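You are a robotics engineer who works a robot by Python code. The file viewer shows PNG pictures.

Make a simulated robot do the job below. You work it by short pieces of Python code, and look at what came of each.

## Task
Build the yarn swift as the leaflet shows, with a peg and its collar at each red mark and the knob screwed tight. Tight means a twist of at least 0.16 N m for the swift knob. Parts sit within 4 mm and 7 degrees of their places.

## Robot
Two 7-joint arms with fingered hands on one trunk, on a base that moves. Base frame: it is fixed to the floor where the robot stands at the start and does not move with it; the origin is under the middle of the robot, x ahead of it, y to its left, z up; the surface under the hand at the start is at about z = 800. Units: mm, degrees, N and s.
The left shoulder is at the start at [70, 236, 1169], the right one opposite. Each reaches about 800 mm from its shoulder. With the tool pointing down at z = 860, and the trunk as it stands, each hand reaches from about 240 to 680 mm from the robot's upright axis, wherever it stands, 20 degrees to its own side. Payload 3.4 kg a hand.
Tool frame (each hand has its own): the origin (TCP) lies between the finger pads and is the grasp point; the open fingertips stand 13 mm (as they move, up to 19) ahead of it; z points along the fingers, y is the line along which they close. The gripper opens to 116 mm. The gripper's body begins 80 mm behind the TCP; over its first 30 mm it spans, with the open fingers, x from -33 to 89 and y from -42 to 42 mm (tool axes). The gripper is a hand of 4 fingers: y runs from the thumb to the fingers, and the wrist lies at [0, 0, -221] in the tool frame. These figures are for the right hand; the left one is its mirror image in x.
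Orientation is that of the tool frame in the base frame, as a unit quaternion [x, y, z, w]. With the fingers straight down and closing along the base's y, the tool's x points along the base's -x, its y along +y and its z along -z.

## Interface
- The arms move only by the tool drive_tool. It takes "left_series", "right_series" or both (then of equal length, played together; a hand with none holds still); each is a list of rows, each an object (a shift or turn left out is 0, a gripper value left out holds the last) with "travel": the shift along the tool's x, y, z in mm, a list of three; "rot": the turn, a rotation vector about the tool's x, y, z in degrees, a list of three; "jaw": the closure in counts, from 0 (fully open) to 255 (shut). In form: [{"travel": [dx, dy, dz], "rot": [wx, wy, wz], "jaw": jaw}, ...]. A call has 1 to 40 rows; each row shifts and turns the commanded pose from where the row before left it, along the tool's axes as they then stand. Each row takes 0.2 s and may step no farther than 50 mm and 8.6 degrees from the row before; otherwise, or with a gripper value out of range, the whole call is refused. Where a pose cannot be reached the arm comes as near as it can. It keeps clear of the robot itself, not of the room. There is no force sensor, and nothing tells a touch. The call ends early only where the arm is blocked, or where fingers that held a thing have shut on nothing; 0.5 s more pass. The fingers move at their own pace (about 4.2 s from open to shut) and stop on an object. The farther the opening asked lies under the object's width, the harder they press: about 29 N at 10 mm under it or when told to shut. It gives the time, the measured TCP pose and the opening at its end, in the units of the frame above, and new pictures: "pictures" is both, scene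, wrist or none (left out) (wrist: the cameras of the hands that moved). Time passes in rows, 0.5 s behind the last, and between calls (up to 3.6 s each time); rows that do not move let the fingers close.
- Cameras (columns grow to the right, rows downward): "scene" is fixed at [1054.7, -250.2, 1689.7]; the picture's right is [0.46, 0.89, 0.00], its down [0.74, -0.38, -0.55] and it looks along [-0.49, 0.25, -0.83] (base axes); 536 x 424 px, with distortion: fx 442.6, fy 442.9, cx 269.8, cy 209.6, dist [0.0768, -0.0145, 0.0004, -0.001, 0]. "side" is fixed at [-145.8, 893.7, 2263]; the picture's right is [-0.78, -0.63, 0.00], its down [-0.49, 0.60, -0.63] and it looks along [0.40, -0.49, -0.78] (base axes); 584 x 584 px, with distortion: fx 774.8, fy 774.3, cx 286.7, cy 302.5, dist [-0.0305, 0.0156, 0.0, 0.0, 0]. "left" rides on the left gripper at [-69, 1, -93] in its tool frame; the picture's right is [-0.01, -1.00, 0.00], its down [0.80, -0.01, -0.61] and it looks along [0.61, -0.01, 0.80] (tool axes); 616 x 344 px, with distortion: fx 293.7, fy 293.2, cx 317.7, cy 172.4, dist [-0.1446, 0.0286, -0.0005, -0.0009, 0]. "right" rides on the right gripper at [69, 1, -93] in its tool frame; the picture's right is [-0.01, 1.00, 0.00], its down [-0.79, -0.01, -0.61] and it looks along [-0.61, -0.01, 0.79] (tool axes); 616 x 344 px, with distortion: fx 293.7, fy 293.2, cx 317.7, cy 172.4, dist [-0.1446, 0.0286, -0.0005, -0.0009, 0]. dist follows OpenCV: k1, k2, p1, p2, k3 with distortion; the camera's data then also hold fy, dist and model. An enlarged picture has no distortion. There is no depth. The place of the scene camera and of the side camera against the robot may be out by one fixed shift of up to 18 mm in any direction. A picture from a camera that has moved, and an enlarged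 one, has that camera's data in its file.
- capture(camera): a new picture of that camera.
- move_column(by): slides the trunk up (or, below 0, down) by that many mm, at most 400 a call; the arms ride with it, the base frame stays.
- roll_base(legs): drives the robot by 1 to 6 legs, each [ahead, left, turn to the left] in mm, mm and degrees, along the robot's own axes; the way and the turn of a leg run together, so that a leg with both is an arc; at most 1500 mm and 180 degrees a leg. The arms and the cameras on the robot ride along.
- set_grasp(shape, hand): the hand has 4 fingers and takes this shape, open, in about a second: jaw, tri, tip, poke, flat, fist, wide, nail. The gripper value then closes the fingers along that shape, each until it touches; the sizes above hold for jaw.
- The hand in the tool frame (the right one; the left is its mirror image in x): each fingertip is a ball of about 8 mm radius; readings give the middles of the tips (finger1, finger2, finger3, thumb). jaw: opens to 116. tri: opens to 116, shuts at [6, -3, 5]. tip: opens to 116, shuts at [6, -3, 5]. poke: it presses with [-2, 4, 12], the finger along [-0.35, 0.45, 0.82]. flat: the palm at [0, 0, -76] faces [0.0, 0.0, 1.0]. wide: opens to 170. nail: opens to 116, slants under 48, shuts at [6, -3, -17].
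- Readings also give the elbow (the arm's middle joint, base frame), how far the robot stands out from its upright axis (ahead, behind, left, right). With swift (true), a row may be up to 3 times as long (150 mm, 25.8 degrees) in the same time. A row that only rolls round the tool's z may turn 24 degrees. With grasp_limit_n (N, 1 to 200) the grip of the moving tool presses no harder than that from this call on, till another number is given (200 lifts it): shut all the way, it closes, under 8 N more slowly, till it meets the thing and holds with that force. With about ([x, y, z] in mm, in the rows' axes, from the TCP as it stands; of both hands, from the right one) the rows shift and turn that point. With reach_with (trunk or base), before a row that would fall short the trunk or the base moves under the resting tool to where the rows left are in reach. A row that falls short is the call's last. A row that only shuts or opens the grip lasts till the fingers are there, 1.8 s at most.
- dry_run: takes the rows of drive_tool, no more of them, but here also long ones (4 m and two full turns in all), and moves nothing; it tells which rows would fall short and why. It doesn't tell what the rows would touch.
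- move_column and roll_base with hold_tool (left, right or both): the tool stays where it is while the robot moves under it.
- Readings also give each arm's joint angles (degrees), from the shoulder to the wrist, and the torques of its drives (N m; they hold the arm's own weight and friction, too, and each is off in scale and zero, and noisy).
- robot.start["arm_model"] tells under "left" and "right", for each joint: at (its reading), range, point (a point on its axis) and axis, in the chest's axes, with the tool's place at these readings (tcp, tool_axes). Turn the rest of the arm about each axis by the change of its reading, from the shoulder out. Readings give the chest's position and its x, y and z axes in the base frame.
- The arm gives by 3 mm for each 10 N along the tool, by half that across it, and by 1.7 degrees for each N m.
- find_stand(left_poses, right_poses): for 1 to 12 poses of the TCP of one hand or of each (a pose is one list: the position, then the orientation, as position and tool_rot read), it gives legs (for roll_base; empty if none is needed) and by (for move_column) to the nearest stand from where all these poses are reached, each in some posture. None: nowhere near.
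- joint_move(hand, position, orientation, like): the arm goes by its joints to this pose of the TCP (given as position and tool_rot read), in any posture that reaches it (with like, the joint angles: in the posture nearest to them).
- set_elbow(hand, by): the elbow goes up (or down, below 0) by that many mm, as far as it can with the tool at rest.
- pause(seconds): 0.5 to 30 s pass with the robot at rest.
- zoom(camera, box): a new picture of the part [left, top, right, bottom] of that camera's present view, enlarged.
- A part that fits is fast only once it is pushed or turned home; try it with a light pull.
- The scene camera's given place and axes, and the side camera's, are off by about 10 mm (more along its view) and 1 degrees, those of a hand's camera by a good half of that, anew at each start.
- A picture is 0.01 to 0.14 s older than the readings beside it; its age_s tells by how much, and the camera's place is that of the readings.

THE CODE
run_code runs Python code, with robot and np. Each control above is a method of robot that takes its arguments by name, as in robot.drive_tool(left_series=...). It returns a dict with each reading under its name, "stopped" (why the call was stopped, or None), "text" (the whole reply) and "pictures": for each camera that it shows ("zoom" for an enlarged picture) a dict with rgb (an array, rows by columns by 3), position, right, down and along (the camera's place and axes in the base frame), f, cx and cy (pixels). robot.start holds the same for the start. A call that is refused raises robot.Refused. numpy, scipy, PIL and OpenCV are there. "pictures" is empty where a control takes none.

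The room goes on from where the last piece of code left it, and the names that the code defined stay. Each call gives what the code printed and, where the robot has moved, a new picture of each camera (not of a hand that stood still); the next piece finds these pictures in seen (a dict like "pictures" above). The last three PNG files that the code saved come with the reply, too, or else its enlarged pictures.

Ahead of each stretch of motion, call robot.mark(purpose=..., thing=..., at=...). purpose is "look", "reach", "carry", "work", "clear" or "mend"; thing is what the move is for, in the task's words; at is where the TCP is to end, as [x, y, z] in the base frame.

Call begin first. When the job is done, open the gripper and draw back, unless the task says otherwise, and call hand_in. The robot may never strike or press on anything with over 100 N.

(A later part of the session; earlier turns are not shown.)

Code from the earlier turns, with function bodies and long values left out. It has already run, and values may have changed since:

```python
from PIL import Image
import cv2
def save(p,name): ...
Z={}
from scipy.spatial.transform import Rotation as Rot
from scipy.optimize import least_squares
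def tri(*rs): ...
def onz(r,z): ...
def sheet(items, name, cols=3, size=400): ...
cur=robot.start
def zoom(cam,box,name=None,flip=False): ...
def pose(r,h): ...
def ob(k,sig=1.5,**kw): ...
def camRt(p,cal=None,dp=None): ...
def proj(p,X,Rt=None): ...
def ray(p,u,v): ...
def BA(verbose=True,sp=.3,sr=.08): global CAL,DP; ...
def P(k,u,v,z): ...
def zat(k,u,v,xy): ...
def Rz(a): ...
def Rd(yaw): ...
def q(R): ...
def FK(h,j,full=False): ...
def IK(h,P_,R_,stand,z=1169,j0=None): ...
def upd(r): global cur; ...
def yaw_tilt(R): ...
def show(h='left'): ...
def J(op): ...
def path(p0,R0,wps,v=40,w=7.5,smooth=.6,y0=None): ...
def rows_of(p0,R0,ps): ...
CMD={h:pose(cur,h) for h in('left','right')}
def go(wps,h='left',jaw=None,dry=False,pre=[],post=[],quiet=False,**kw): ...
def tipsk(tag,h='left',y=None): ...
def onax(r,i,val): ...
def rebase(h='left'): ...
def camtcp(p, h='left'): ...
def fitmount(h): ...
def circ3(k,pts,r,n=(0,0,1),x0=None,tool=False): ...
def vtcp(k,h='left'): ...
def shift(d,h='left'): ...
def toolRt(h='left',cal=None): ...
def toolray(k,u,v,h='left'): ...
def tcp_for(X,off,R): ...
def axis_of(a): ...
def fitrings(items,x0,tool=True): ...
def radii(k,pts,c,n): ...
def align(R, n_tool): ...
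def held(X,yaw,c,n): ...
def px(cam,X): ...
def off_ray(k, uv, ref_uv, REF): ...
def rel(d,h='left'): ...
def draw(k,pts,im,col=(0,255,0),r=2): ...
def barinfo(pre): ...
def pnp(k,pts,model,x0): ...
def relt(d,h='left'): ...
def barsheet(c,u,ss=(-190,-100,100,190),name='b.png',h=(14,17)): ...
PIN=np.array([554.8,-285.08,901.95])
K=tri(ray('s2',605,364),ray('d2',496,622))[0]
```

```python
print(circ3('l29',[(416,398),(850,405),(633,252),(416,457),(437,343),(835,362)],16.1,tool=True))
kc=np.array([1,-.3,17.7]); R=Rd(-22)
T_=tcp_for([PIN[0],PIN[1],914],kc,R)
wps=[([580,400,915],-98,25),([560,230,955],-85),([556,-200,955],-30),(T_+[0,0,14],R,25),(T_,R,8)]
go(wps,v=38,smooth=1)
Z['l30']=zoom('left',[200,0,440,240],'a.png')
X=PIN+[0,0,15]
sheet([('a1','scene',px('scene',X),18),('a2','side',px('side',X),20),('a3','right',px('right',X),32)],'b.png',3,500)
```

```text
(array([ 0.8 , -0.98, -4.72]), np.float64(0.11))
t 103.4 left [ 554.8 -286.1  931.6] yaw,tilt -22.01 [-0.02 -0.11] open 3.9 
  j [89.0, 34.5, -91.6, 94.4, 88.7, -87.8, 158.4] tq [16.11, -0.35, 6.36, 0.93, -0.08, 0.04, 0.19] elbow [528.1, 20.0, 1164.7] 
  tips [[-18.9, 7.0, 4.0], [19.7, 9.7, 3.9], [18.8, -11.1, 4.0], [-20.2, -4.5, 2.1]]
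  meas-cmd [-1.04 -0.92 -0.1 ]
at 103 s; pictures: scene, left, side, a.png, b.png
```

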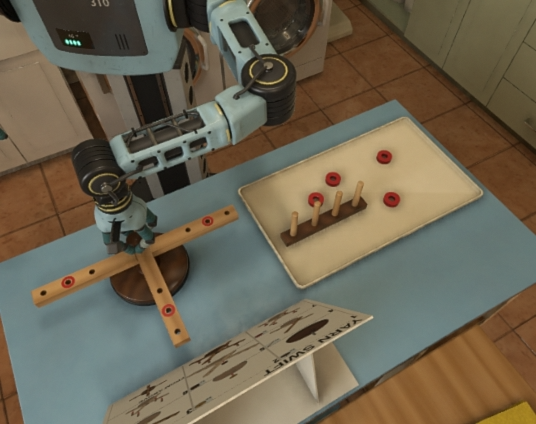

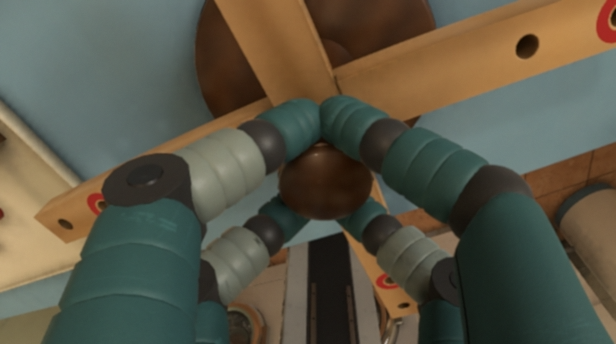

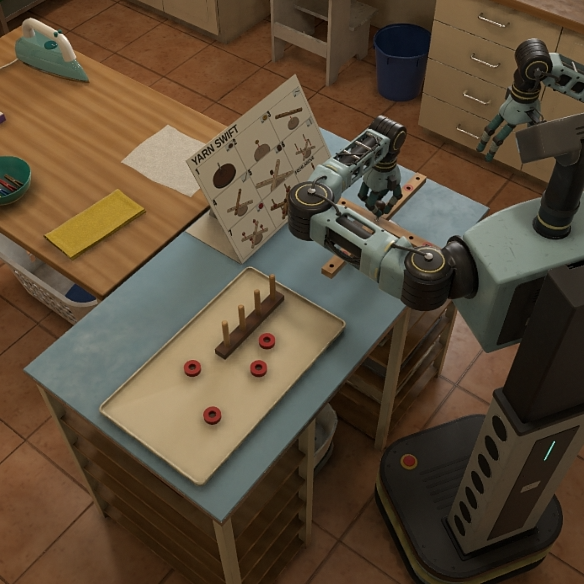

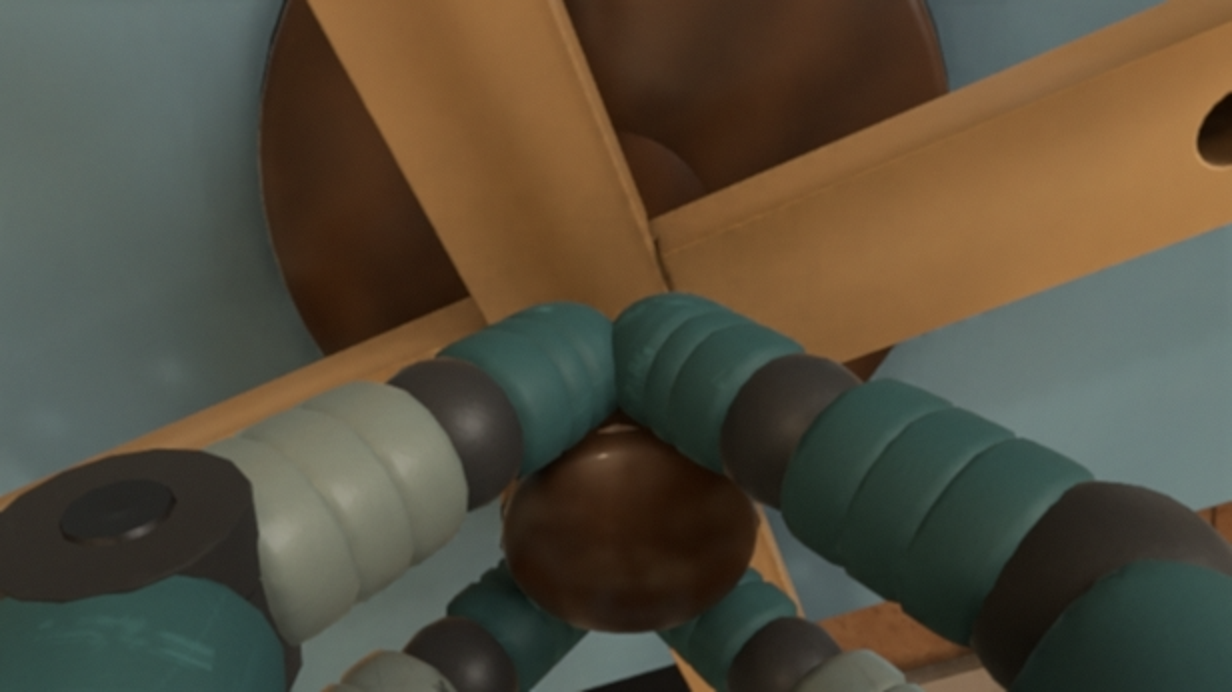

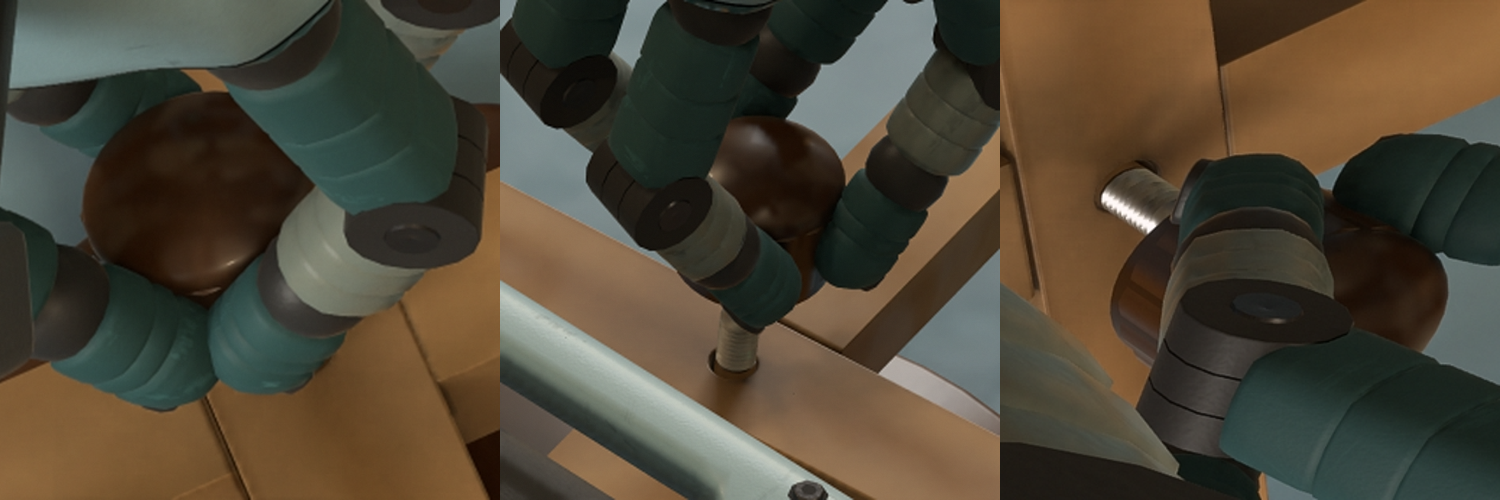

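```python
from scipy.spatial import ConvexHull
TH=np.linspace(0,2*np.pi,72,endpoint=False)
def solid(prof,x):
    R=Rot.from_rotvec(np.radians([x[3],x[4],0])).as_matrix()
    pts=np.concatenate([np.stack([r*np.cos(TH),r*np.sin(TH),np.full_like(TH,h)],1) for r,h in prof])
    return pts@R.T+x[:3]
def silres(k,X,pts,Rt=None):
    p=Z[k]; Rt=camRt(p) if Rt is None else Rt
    uv=proj(p,X,Rt); eq=ConvexHull(uv).equations
    d=(np.array(pts,float)@eq[:,:2].T+eq[:,2]).max(1)
    return d*((X.mean(0)-Rt[1])@Rt[0][:,2])/p['f']/p['s']
def kprof(r=16.1,h=21,rd=15.6,hd=7,h2=22): return [(r,0),(r,h)]+[(rd*np.cos(a),h2+hd*np.sin(a)) for a in np.linspace(0,1.5,12)]
S0={'k1':[(308,232),(350,249),(370,285),(360,320),(340,349),(300,361),(258,345),(241,312),(253,275),(275,242)],
    'k2':[(901,246),(935,261),(949,290),(953,315),(938,346),(903,359),(867,343),(850,296),(866,260)]}
L27=[(615,156),(520,187),(475,240),(710,192),(748,240),(447,360),(783,360),(612,531),(500,488),(725,488),(460,435),(765,435)]
def Ttool(k):
    R,o=toolRt(); F=np.diag([1.,-1,-1]); return F@R,F@o
def f(v):
    pr=kprof(*v[:5]); X=solid(pr,np.array([v[5],v[6],804.7,0,0])); X2=solid(pr,np.array([v[7],v[8],v[9],0,0]))
    return np.concatenate([silres(k,X,S0[k]) for k in S0]+[silres('l27',X2,L27,Ttool('l27')),[(v[1]-21)*.1,(v[4]-22)*.05]])
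s=least_squares(f,[16.1,21,15.6,7,22,585.6,440,1,0,-51],diff_step=1e-4,x_scale=1); print(s.x,s.fun)
KP=kprof(*s.x[:5])
print(proj(Z['a3'],[*PIN[:2],887.5]),proj(Z['a2'],[*PIN[:2],887.5]))
```

```text
[ 16.22  19.01  15.47   2.03  21.23 585.66 440.05   1.5    0.26 -51.43] [ 0.31 -0.3   0.07  0.78 -0.23 -0.21 -0.06 -0.42  0.    0.06  0.13 -0.23  0.3   0.06  0.3  -0.12 -0.56 -0.    0.02 -0.01 -0.11 -0.02 -0.15 -0.06  0.17  0.38
  0.05 -0.08 -0.16  0.05 -0.06 -0.2  -0.04]
[1116.36  182.35] [735.11 359.93]
at 103 s; pictures: none, as the robot has not moved
```

```python
e=proj(Z['a3'],[555.3,-284.8,887.5])-[1126,187]; print(e)
S={'a1':[(205,92),(160,100),(120,127),(90,170),(82,215),(90,245)],
   'a2':[(770,115),(810,128),(838,158),(846,185),(678,272),(700,295),(815,293)],
   'a3':list(np.array([(1111,300),(1125,260),(1150,232),(1120,340),(1140,358),(1448,290),(1435,330),(1412,352),(1335,192)])+e)}
def fitsolid(prof,S,x0,st=10):
    s=least_squares(lambda x:np.concatenate([silres(k,solid(prof,x+x0),S[k]) for k in S]+[x[3:]*.3/st]),np.zeros(5)+1e-3,x_scale=1)
    return s.x+x0,np.sqrt(np.diag(np.linalg.inv(s.jac.T@s.jac)))*.3,s.fun.round(1)
x0=np.array([*PIN[:2],914,0,0.])
print(*fitsolid(KP,S,x0),sep='\n'); print(*fitsolid(KP,{k:S[k] for k in('a1','a2')},x0),sep='\n'); print(*fitsolid(KP,S,x0,.1),sep='\n')
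def outline(im,k,X,col=(0,255,0)):
    uv=proj(Z[k],X); h=uv[ConvexHull(uv).vertices]; cv2.polylines(im,[(h*8).round().astype(np.int32)],True,col,1,cv2.LINE_AA,3)
x=fitsolid(KP,S,x0)[0]; im=(255*(Z['a1']['rgb']/255)**.6).astype(np.uint8)
for k in('a1','a2','a3'): outline(im,k,solid(KP,x))
Image.fromarray(im).save('b.png')
```

```text
[-7.55 -3.08]
[ 555.12 -287.52  915.95    0.45   -1.1 ]
[0.36 0.2  0.11 1.02 1.87]
[-0.3  0.1  0.   0.1  0.2  0.2  0.3  0.2 -0.2 -0.   0.1  0.4  0.  -0.   0.3  0.1  0.   0.2  0.5  0.4 -0.5  0.1  0.  -0. ]
[ 555.21 -287.9   915.78   -0.53   -1.32]
[0.68 0.62 0.29 2.27 3.36]
[-0.1  0.3  0.1  0.1  0.2  0.1  0.2  0.1 -0.2 -0.1  0.2  0.4  0.  -0.  -0. ]
[ 554.89 -287.63  915.97    0.01   -0.  ]
[0.12 0.09 0.11 0.1  0.1 ]
[-0.3  0.1  0.   0.1  0.2  0.2  0.3  0.1 -0.1  0.1  0.2  0.4  0.  -0.   0.4  0.2 -0.   0.2  0.5  0.5 -0.4  0.1  0.  -0. ]
at 103 s; pictures: b.png
```

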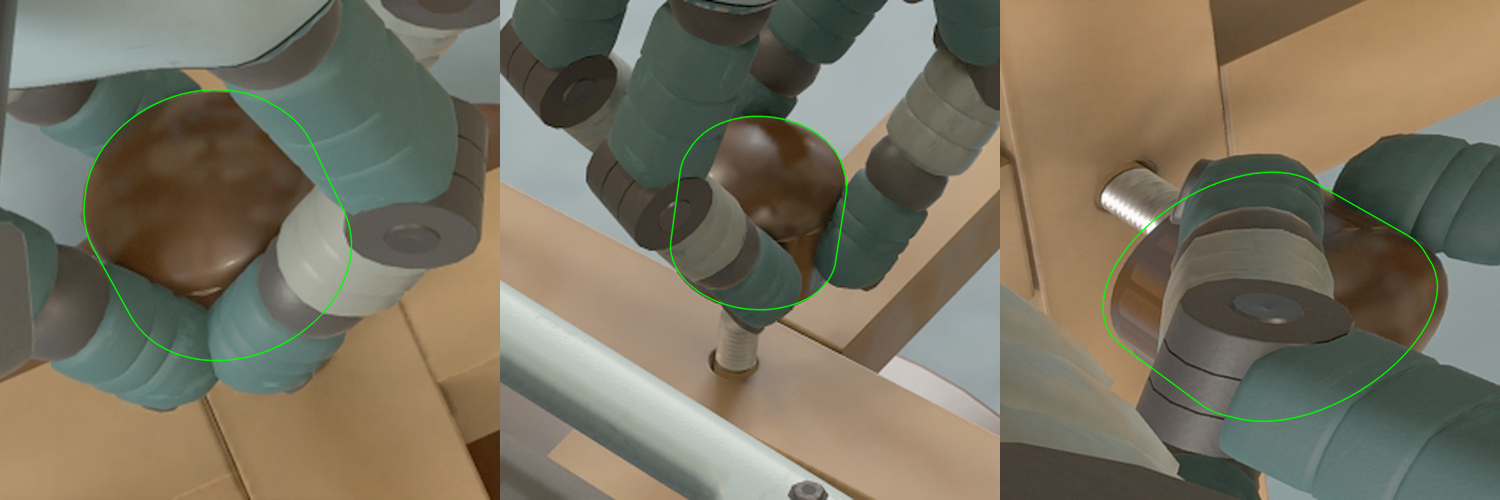

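```python
go([rel([-.15,2.55,-5]),rel([-.15,2.55,-17.5])],v=4,post=[{}])
def ksheet(X,name='b.png'):
    sheet([('a1','scene',px('scene',X),18),('a2','side',px('side',X),20),('a3','right',px('right',X),32)],name,3,500)
    Image.fromarray((255*(Z['a1']['rgb']/255)**.65).astype(np.uint8)).save(name)
Z['l31']=zoom('left',[240,90,400,240],'a.png')
ksheet(PIN+[0,0,5])
def ov(x,prof=None,ks=('a1','a2','a3'),name='b.png'):
    im=(255*(Z[ks[0]]['rgb']/255)**.65).astype(np.uint8)
    for k in ks: outline(im,k,solid(KP if prof is None else prof,np.array(x,float)))
    Image.fromarray(im).save(name)
ov([*PIN[:2],898.5,0,0])
```

```text
t 104.9 left [ 556.3 -284.   913.2] yaw,tilt -22.01 [ 0.11 -0.02] open 3.9 
  j [87.2, 34.8, -92.4, 94.5, 87.1, -86.1, 158.3] tq [16.06, -0.43, 6.21, 0.72, -0.22, 0.06, 0.18] elbow [526.4, 21.1, 1158.8] 
  tips [[-18.9, 7.0, 4.0], [19.7, 9.7, 3.9], [18.8, -11.1, 4.0], [-20.2, -4.5, 2.1]]
  meas-cmd [ 0.61 -1.37 -1.  ]
at 105 s; pictures: scene, left, side, a.png, b.png
```

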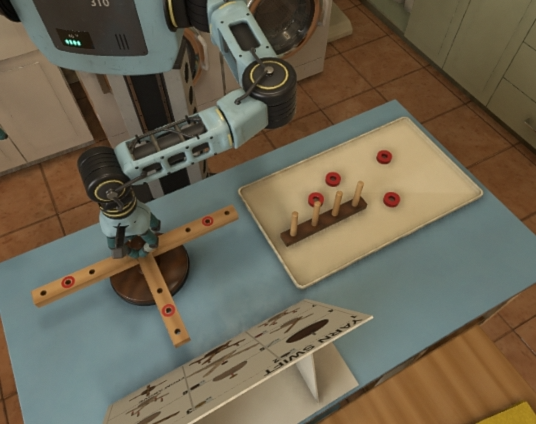

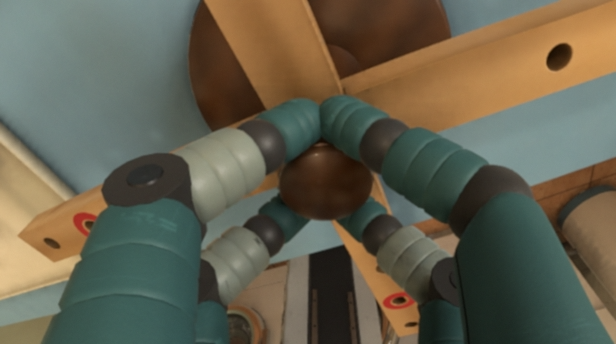

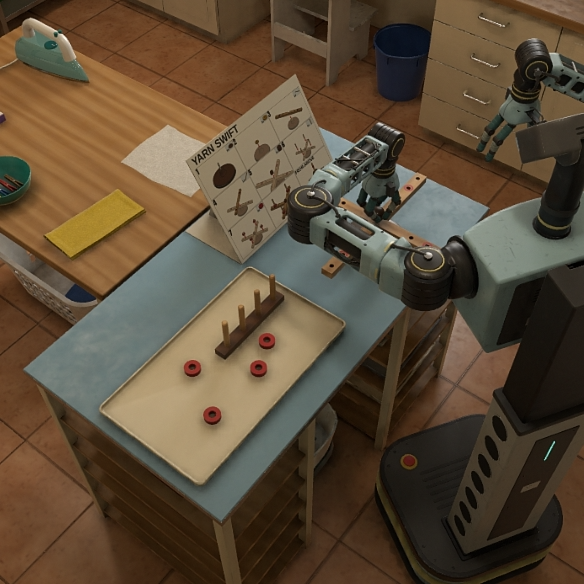

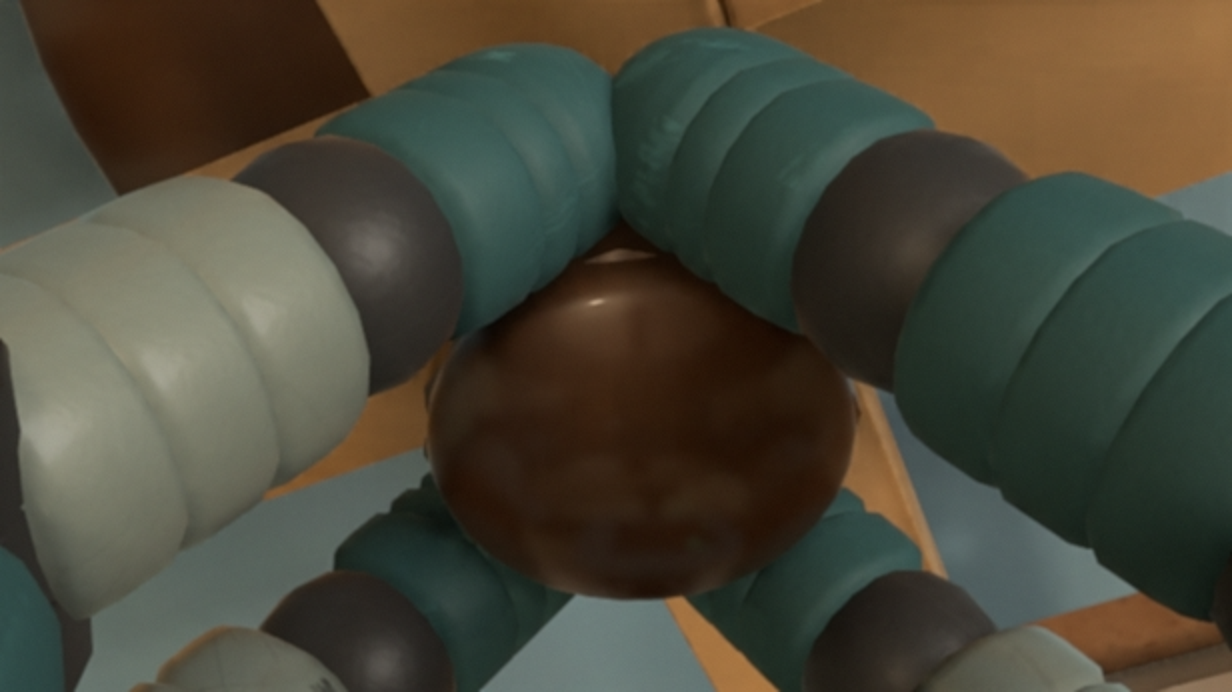

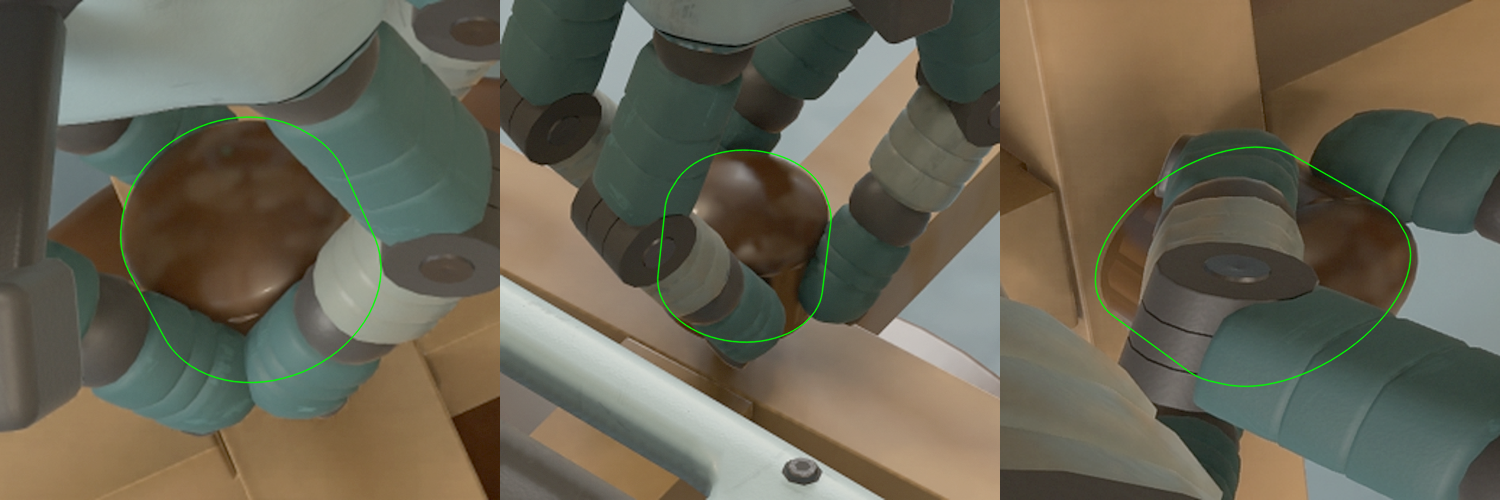

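```python
robot.mark(purpose='work',thing='knob',at=[PIN[0],PIN[1],904])
go([rel([0,0,-5])],v=2.5,post=[{}])
Z['l32']=zoom('left',[240,90,400,240],'a.png')
ksheet(PIN+[0,0,5]); ov([*PIN[:2],893.3,0,0])
```

```text
t 106.3 left [ 556.3 -283.9  909.6] yaw,tilt -22.01 [ 0.11 -0.02] open 3.6 
  j [86.7, 34.7, -92.6, 94.3, 86.8, -85.7, 158.2] tq [15.77, -0.01, 5.24, 0.82, -0.3, -0.12, 0.15] elbow [526.0, 21.4, 1155.5] 
  tips [[-18.9, 7.0, 4.0], [18.8, 9.1, 3.3], [18.8, -11.1, 4.0], [-20.2, -4.5, 2.1]]
  meas-cmd [ 0.61 -1.27  0.4 ]
at 106 s; pictures: scene, left, side, a.png, b.png
```

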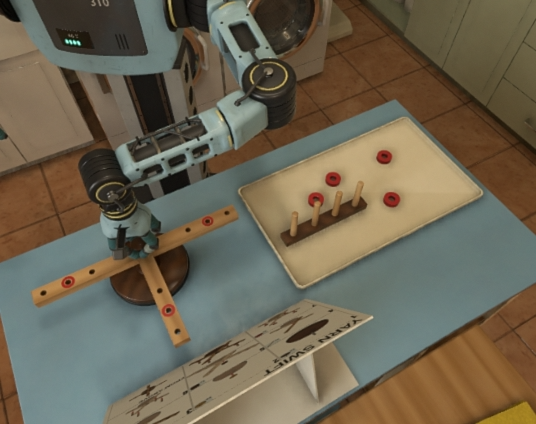

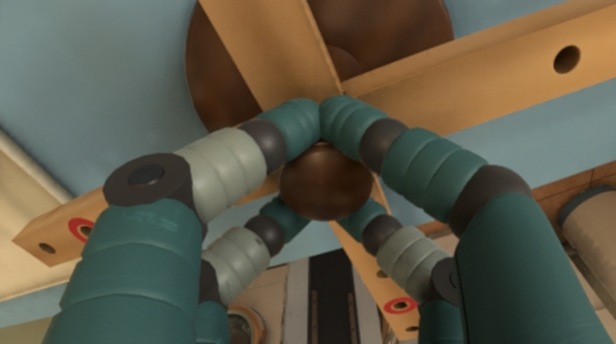

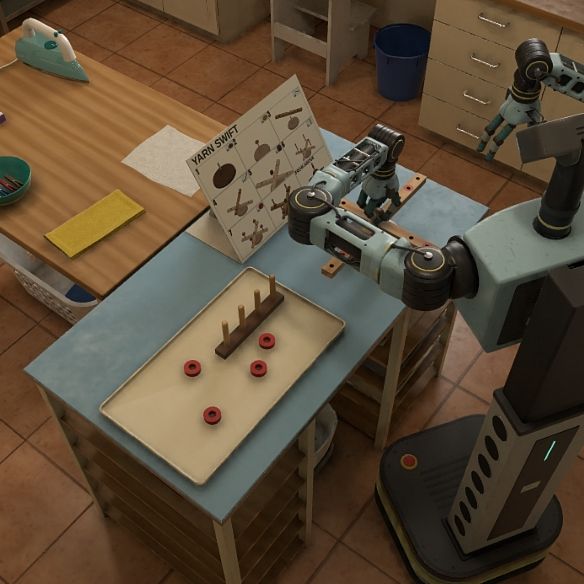

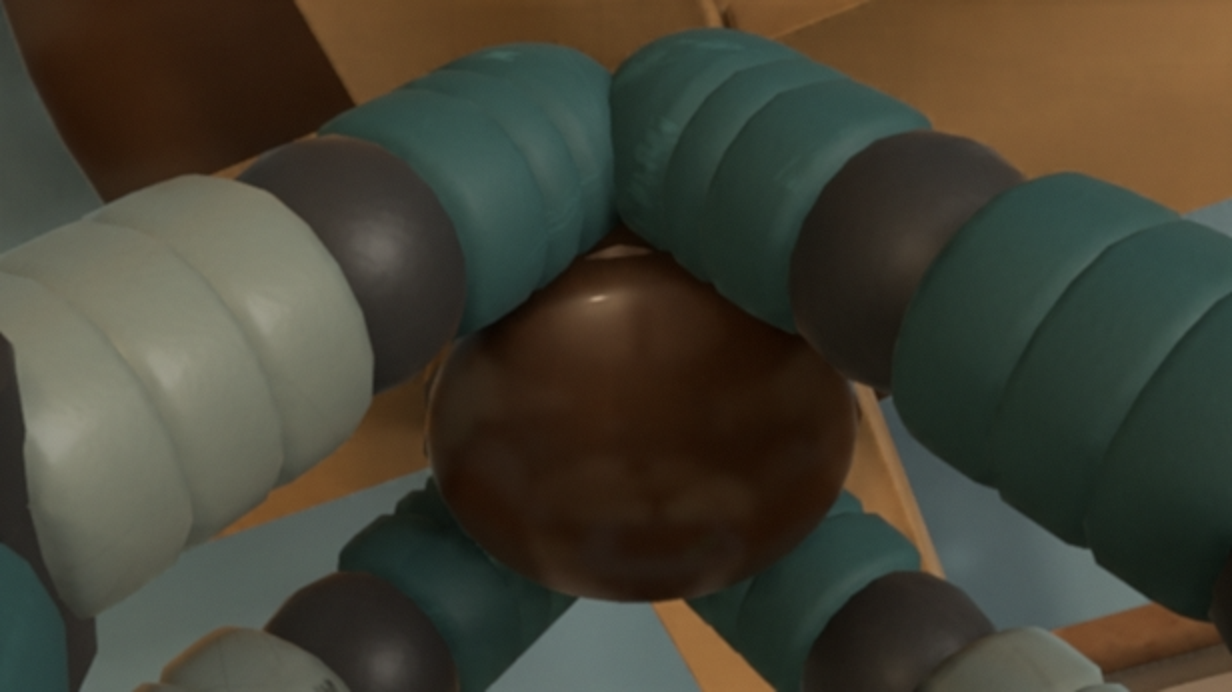

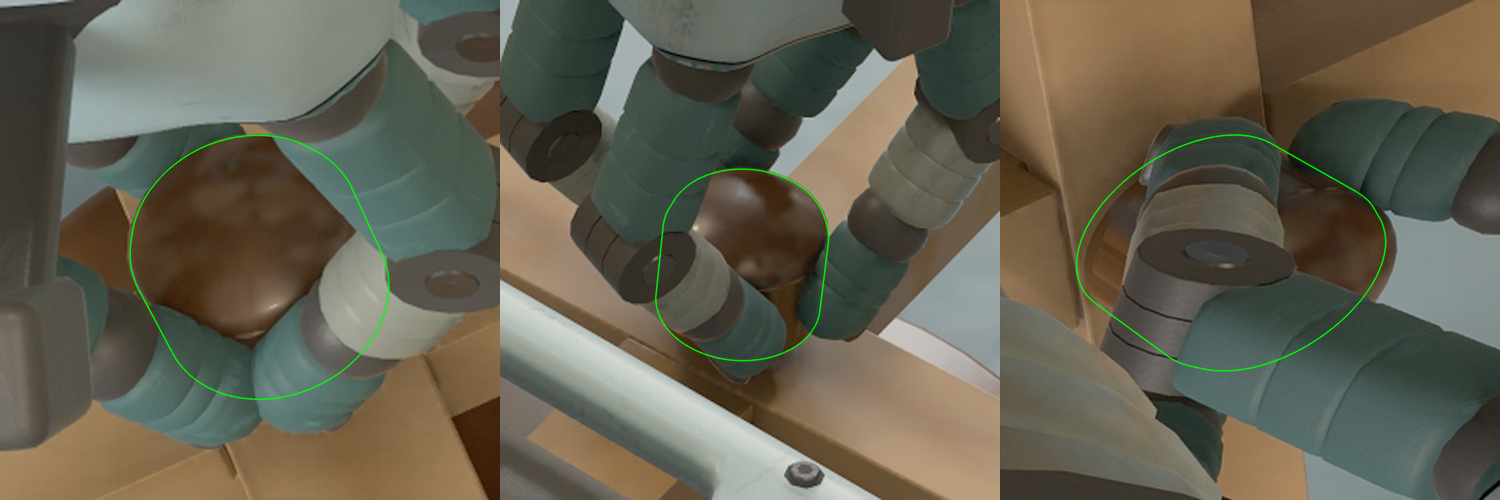

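```python
print(cur.get("left joints allow a turn about the tool's z of"))
AB=np.array([.2,-1.2,0])
def roll(deg,dz=0,step=16,pre=[],post=[],about=AB,quiet=False,**kw):
    n=int(np.ceil(abs(deg)/step))
    rows=[dict(x) for x in pre]+[{'rot':[0,0,deg/n],'travel':[0,0,dz/n]} for i in range(n)]+[dict(x) for x in post]
    r=upd(robot.drive_tool(left_series=rows,about=[float(a) for a in about],**kw))
    p,R=CMD['left']; R2=R@Rz(deg); CMD['left']=(p+R@about-R2@about+R@[0,0,dz],R2)
    if r['stopped']: print(r['text'][:500]); CMD['left']=pose(r,'left')
    if not quiet: show(); print('  meas-cmd',pose(r,'left')[0]-CMD['left'][0])
try: roll(160,1.2)
except robot.Refused as e: print('refused',e)
Z['l33']=zoom('left',[240,90,400,240],'a.png')
ksheet(PIN+[0,0,5]); ov([*PIN[:2],893.3,0,0])
```

```text
[330.0, -10.0]
t 109.0 left [ 554.3 -284.6  909.1] yaw,tilt 178.05 [ 0.11 -0.12] open 2.9 
  j [88.3, 34.2, -94.7, 94.2, 88.0, -84.4, -1.4] tq [16.45, -0.16, 5.13, 0.35, -0.31, -0.41, 0.12] elbow [529.3, 17.2, 1165.0] 
  tips [[-18.9, 7.0, 4.0], [18.8, 9.1, 3.3], [18.8, -11.1, 4.0], [-20.2, -3.3, 3.2]]
  meas-cmd [-0.51  0.26  1.1 ]
at 109 s; pictures: scene, left, side, a.png, b.png
```

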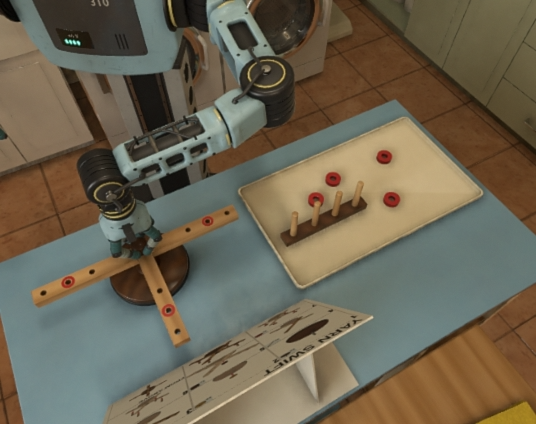

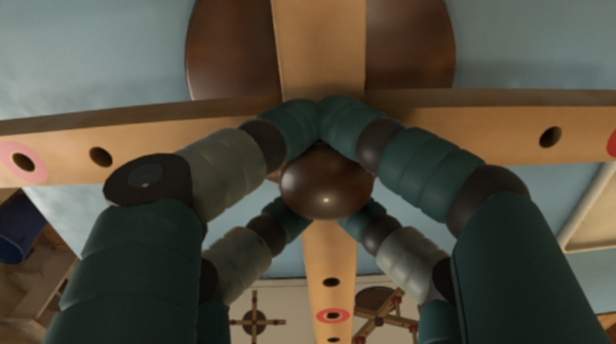

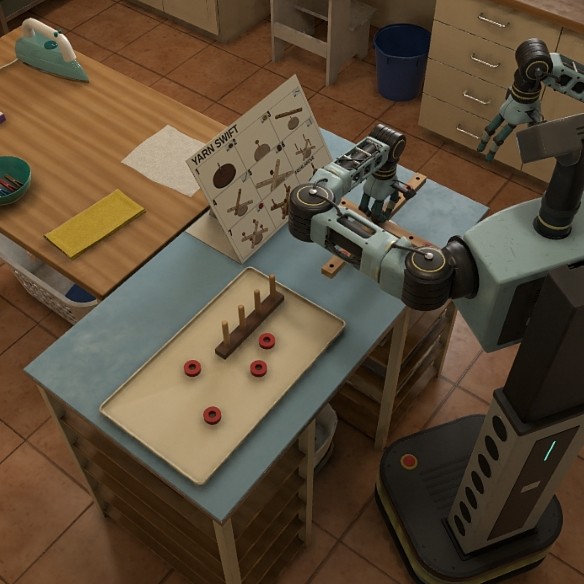

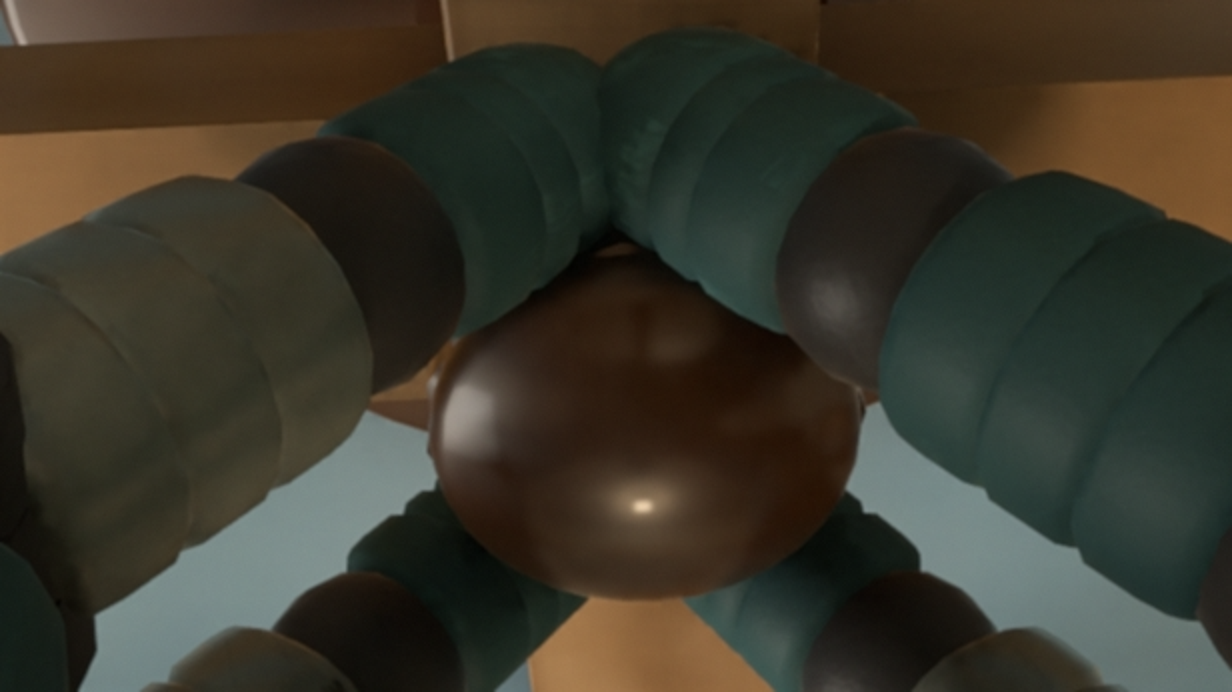

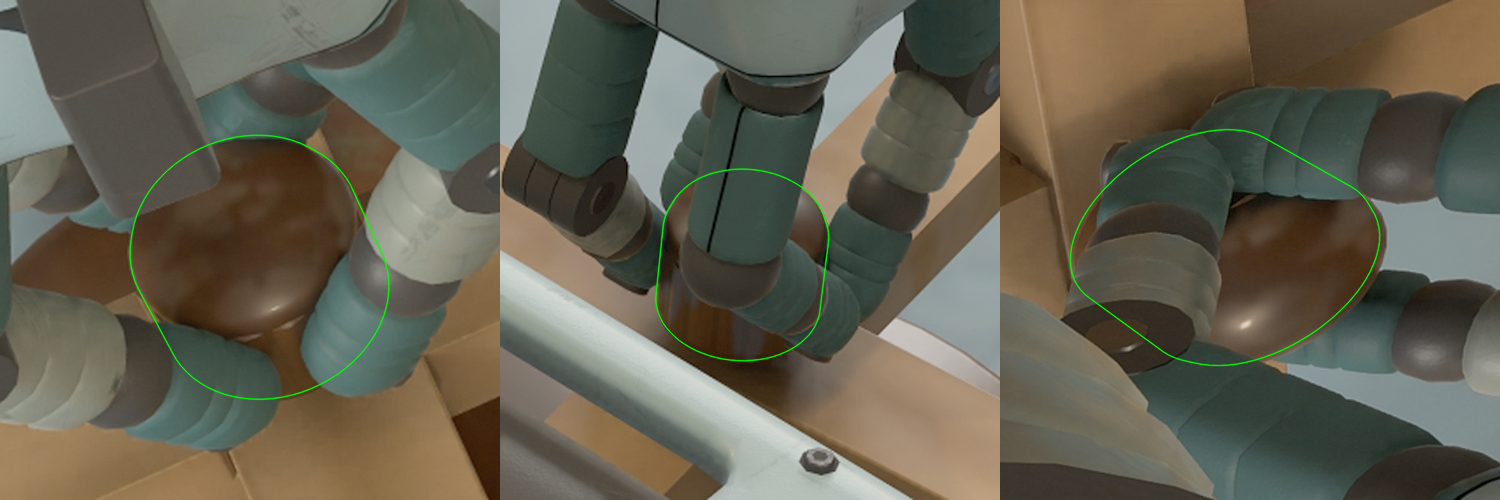

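```python
roll(162,0.9)
Z['l34']=zoom('left',[240,90,400,240],'a.png')
ksheet(PIN+[0,0,5]); ov([*PIN[:2],892,0,0])
```

```text
t 111.8 left [ 554.4 -283.3  907.9] yaw,tilt 15.98 [-0.36  0.07] open 2.9 
  j [87.9, 34.9, -94.5, 94.6, 87.8, -84.1, -164.0] tq [13.76, -0.66, 4.84, 1.13, -0.06, 0.17, 0.11] elbow [526.1, 22.8, 1161.6] 
  tips [[-18.9, 7.0, 4.0], [18.8, 9.1, 3.3], [18.8, -11.1, 4.0], [-20.2, -3.3, 3.2]]
  meas-cmd [-0.52 -0.84  0.8 ]
at 112 s; pictures: scene, left, side, a.png, b.png
```

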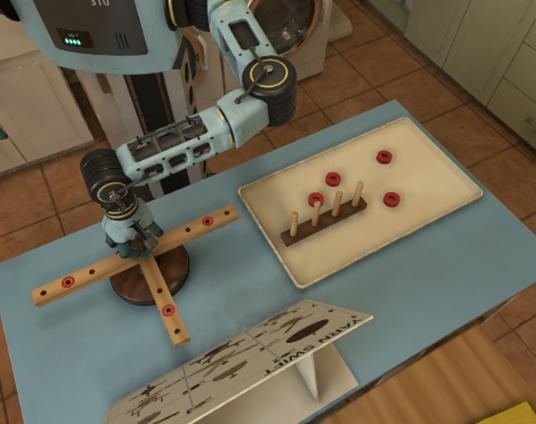

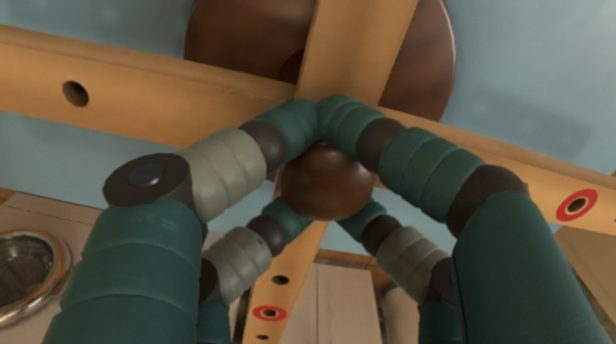

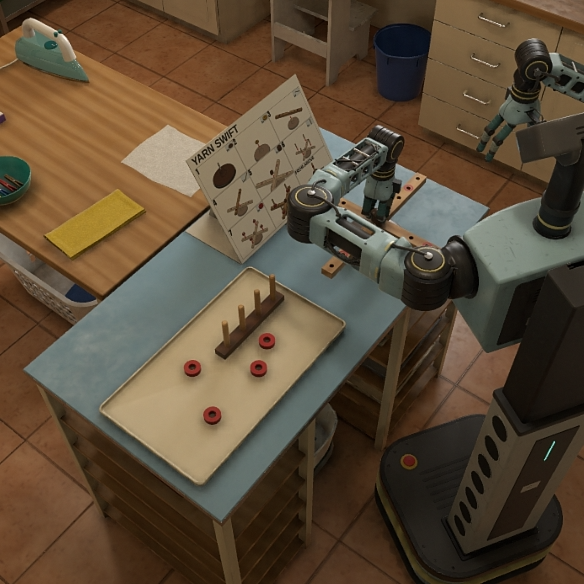

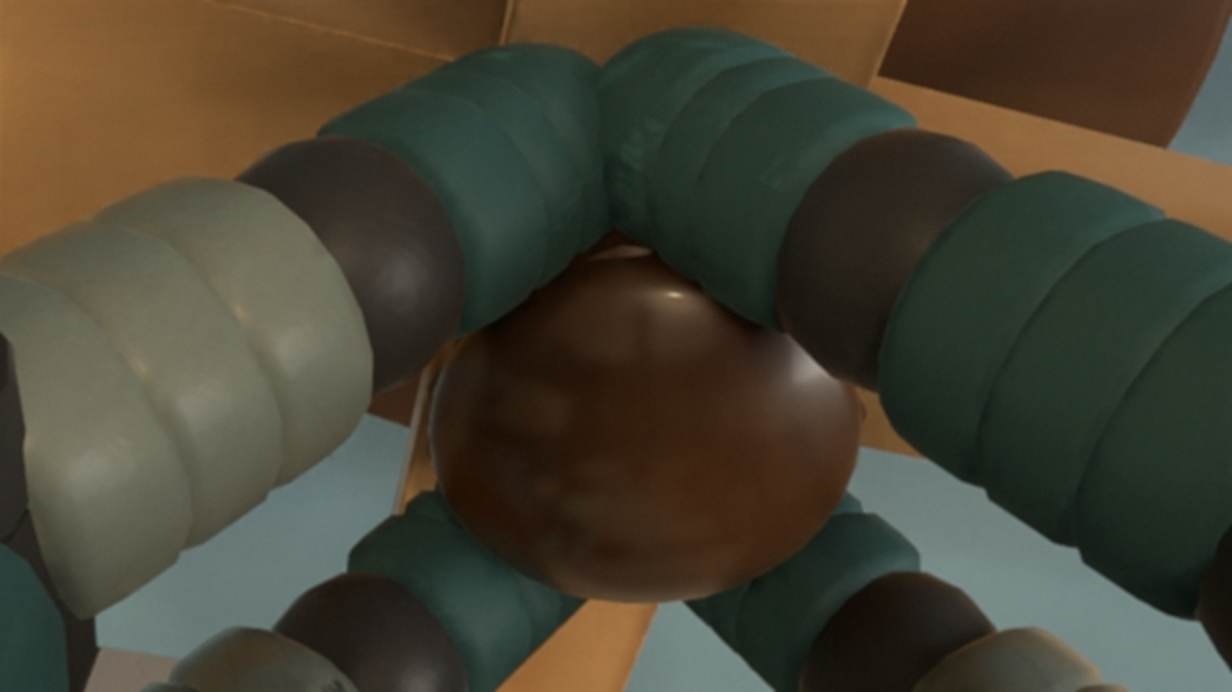

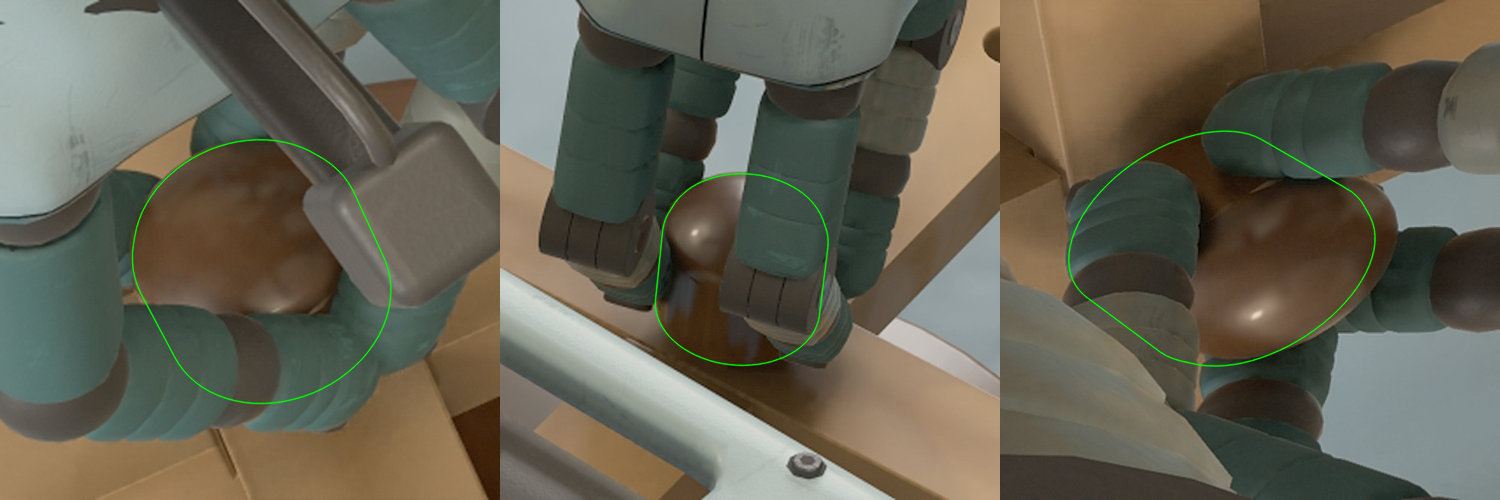

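```python
roll(-328,-2.5,step=23.5,pre=[{'jaw':J(25)},{}],post=[{'travel':[.5,-1,0]}])
CMD['left']=relt([.5,-1,0]); AB=np.zeros(3)
Z['l35']=zoom('left',[240,90,400,240],'a.png')
ksheet(PIN+[0,0,5]); ov([*PIN[:2],892,0,0])
```

```text
t 116.3 left [ 556.1 -285.1  910.9] yaw,tilt -15.98 [0.02 0.11] open 25.0 
  j [87.4, 34.7, -93.1, 94.5, 87.4, -85.4, 164.4] tq [16.47, -0.57, 6.37, 1.03, -0.07, -0.01, 0.16] elbow [527.3, 20.0, 1160.0] 
  tips [[-19.1, 20.5, 4.8], [18.8, 20.5, 3.9], [19.9, -20.8, 4.2], [-17.6, -21.6, 4.2]]
  meas-cmd [ 0.52 -2.53  1.3 ]
at 116 s; pictures: scene, left, side, a.png, b.png
```

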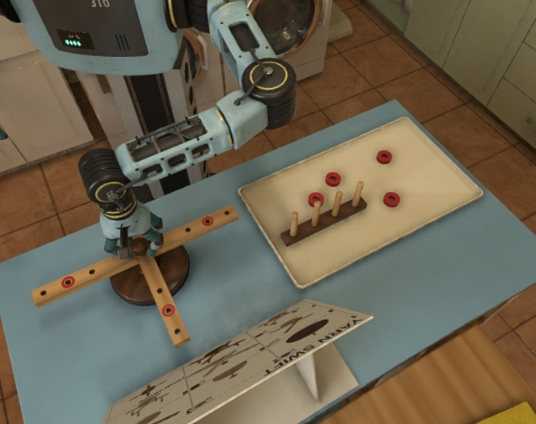

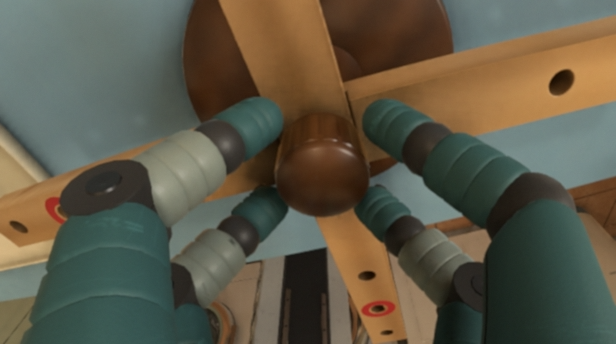

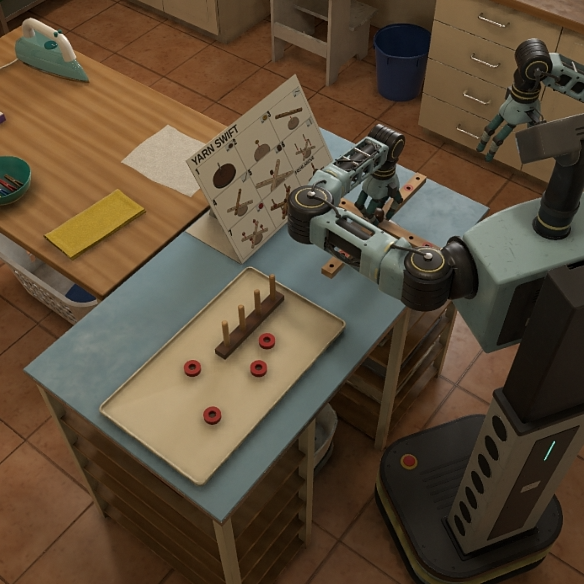

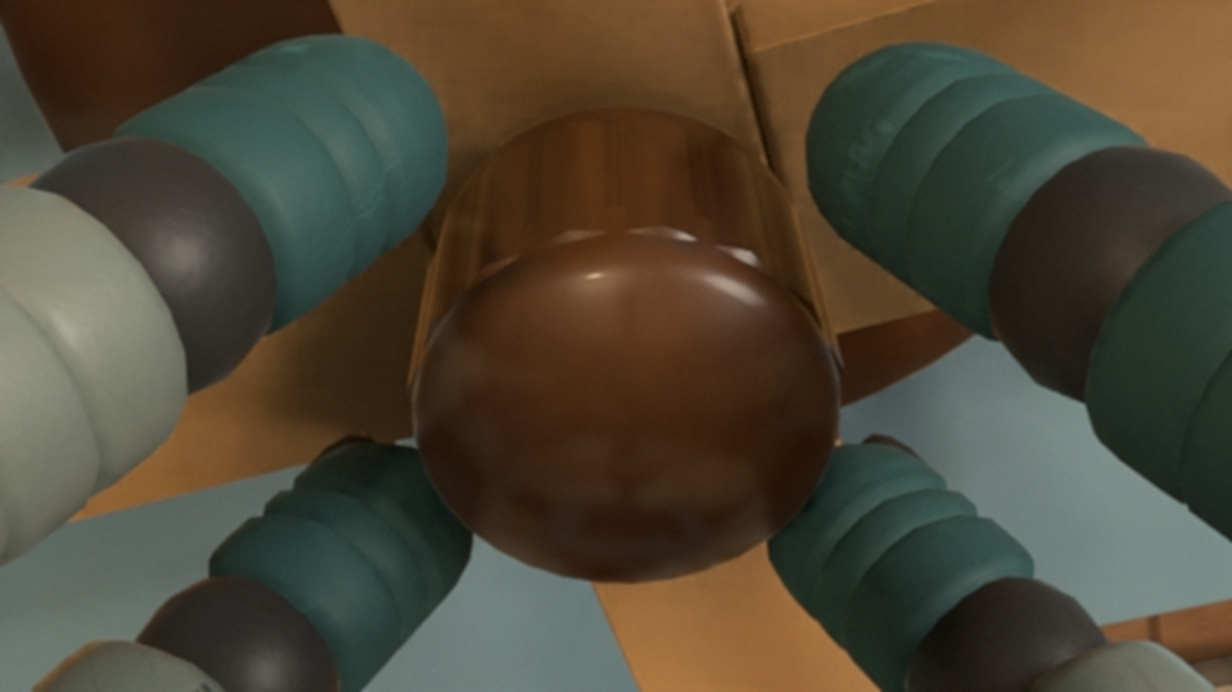

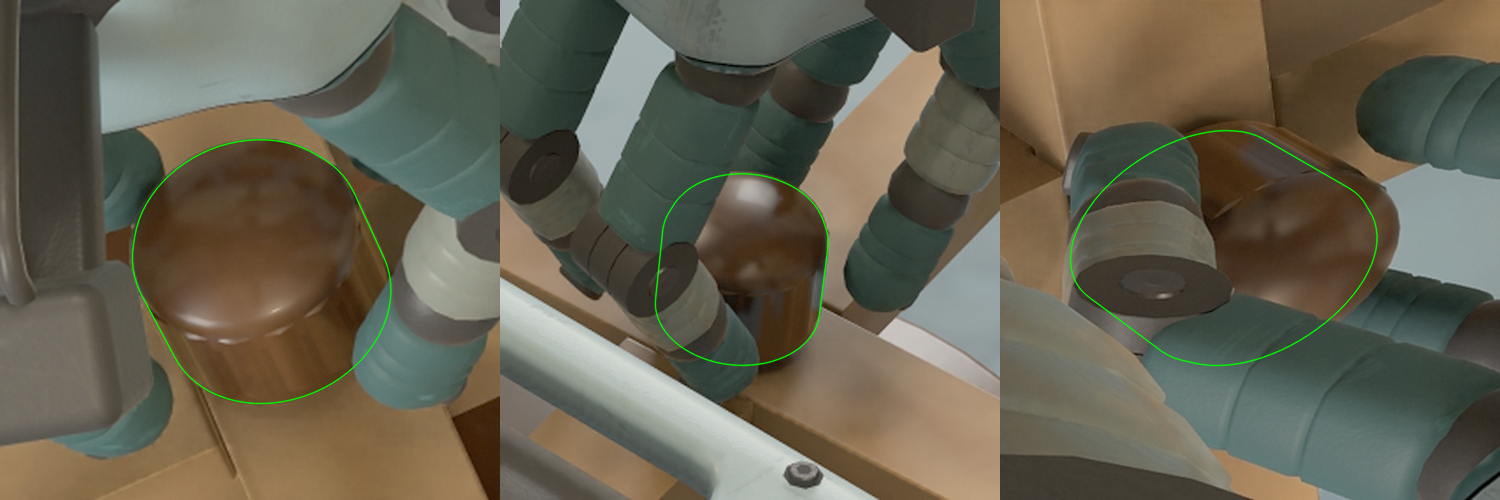

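```python
roll(164,.9,pre=[{'jaw':255},{}],about=AB)
Z['l36']=zoom('left',[240,90,400,240],'c.png')
if cur['left_joint torques'][6]>0.03: roll(164,.9,about=AB)
Z['l37']=zoom('left',[240,90,400,240],'a.png')
ksheet(PIN+[0,0,5]); ov([*PIN[:2],890.2,0,0])
```

```text
t 121.0 left [ 555.8 -283.7  908.5] yaw,tilt -179.89 [-0.23 -0.11] open 0.2 
  j [87.5, 34.9, -93.8, 94.8, 87.2, -84.5, 0.6] tq [17.45, 0.68, 6.3, 0.24, -0.33, -0.36, 0.1] elbow [522.2, 21.8, 1159.6] 
  tips [[-19.2, 9.0, 4.3], [18.6, 7.6, 4.5], [19.1, -9.8, 4.6], [-19.6, -5.2, 4.5]]
  meas-cmd [ 0.98 -0.31 -0.2 ]
t 123.9 left [ 554.4 -284.1  907.9] yaw,tilt 16.21 [ 0.13 -0.1 ] open 0.2 
  j [88.5, 34.6, -95.0, 94.4, 88.1, -84.2, -163.3] tq [15.35, 0.58, 5.44, 0.53, -0.24, -0.29, 0.14] elbow [526.6, 20.6, 1159.5] 
  tips [[-19.2, 9.0, 4.3], [18.6, 7.6, 4.5], [19.6, -9.7, 3.1], [-20.1, -4.8, 4.2]]
  meas-cmd [-0.42 -0.71  0.1 ]
at 124 s; pictures: scene, left, side, c.png, a.png, b.png
```

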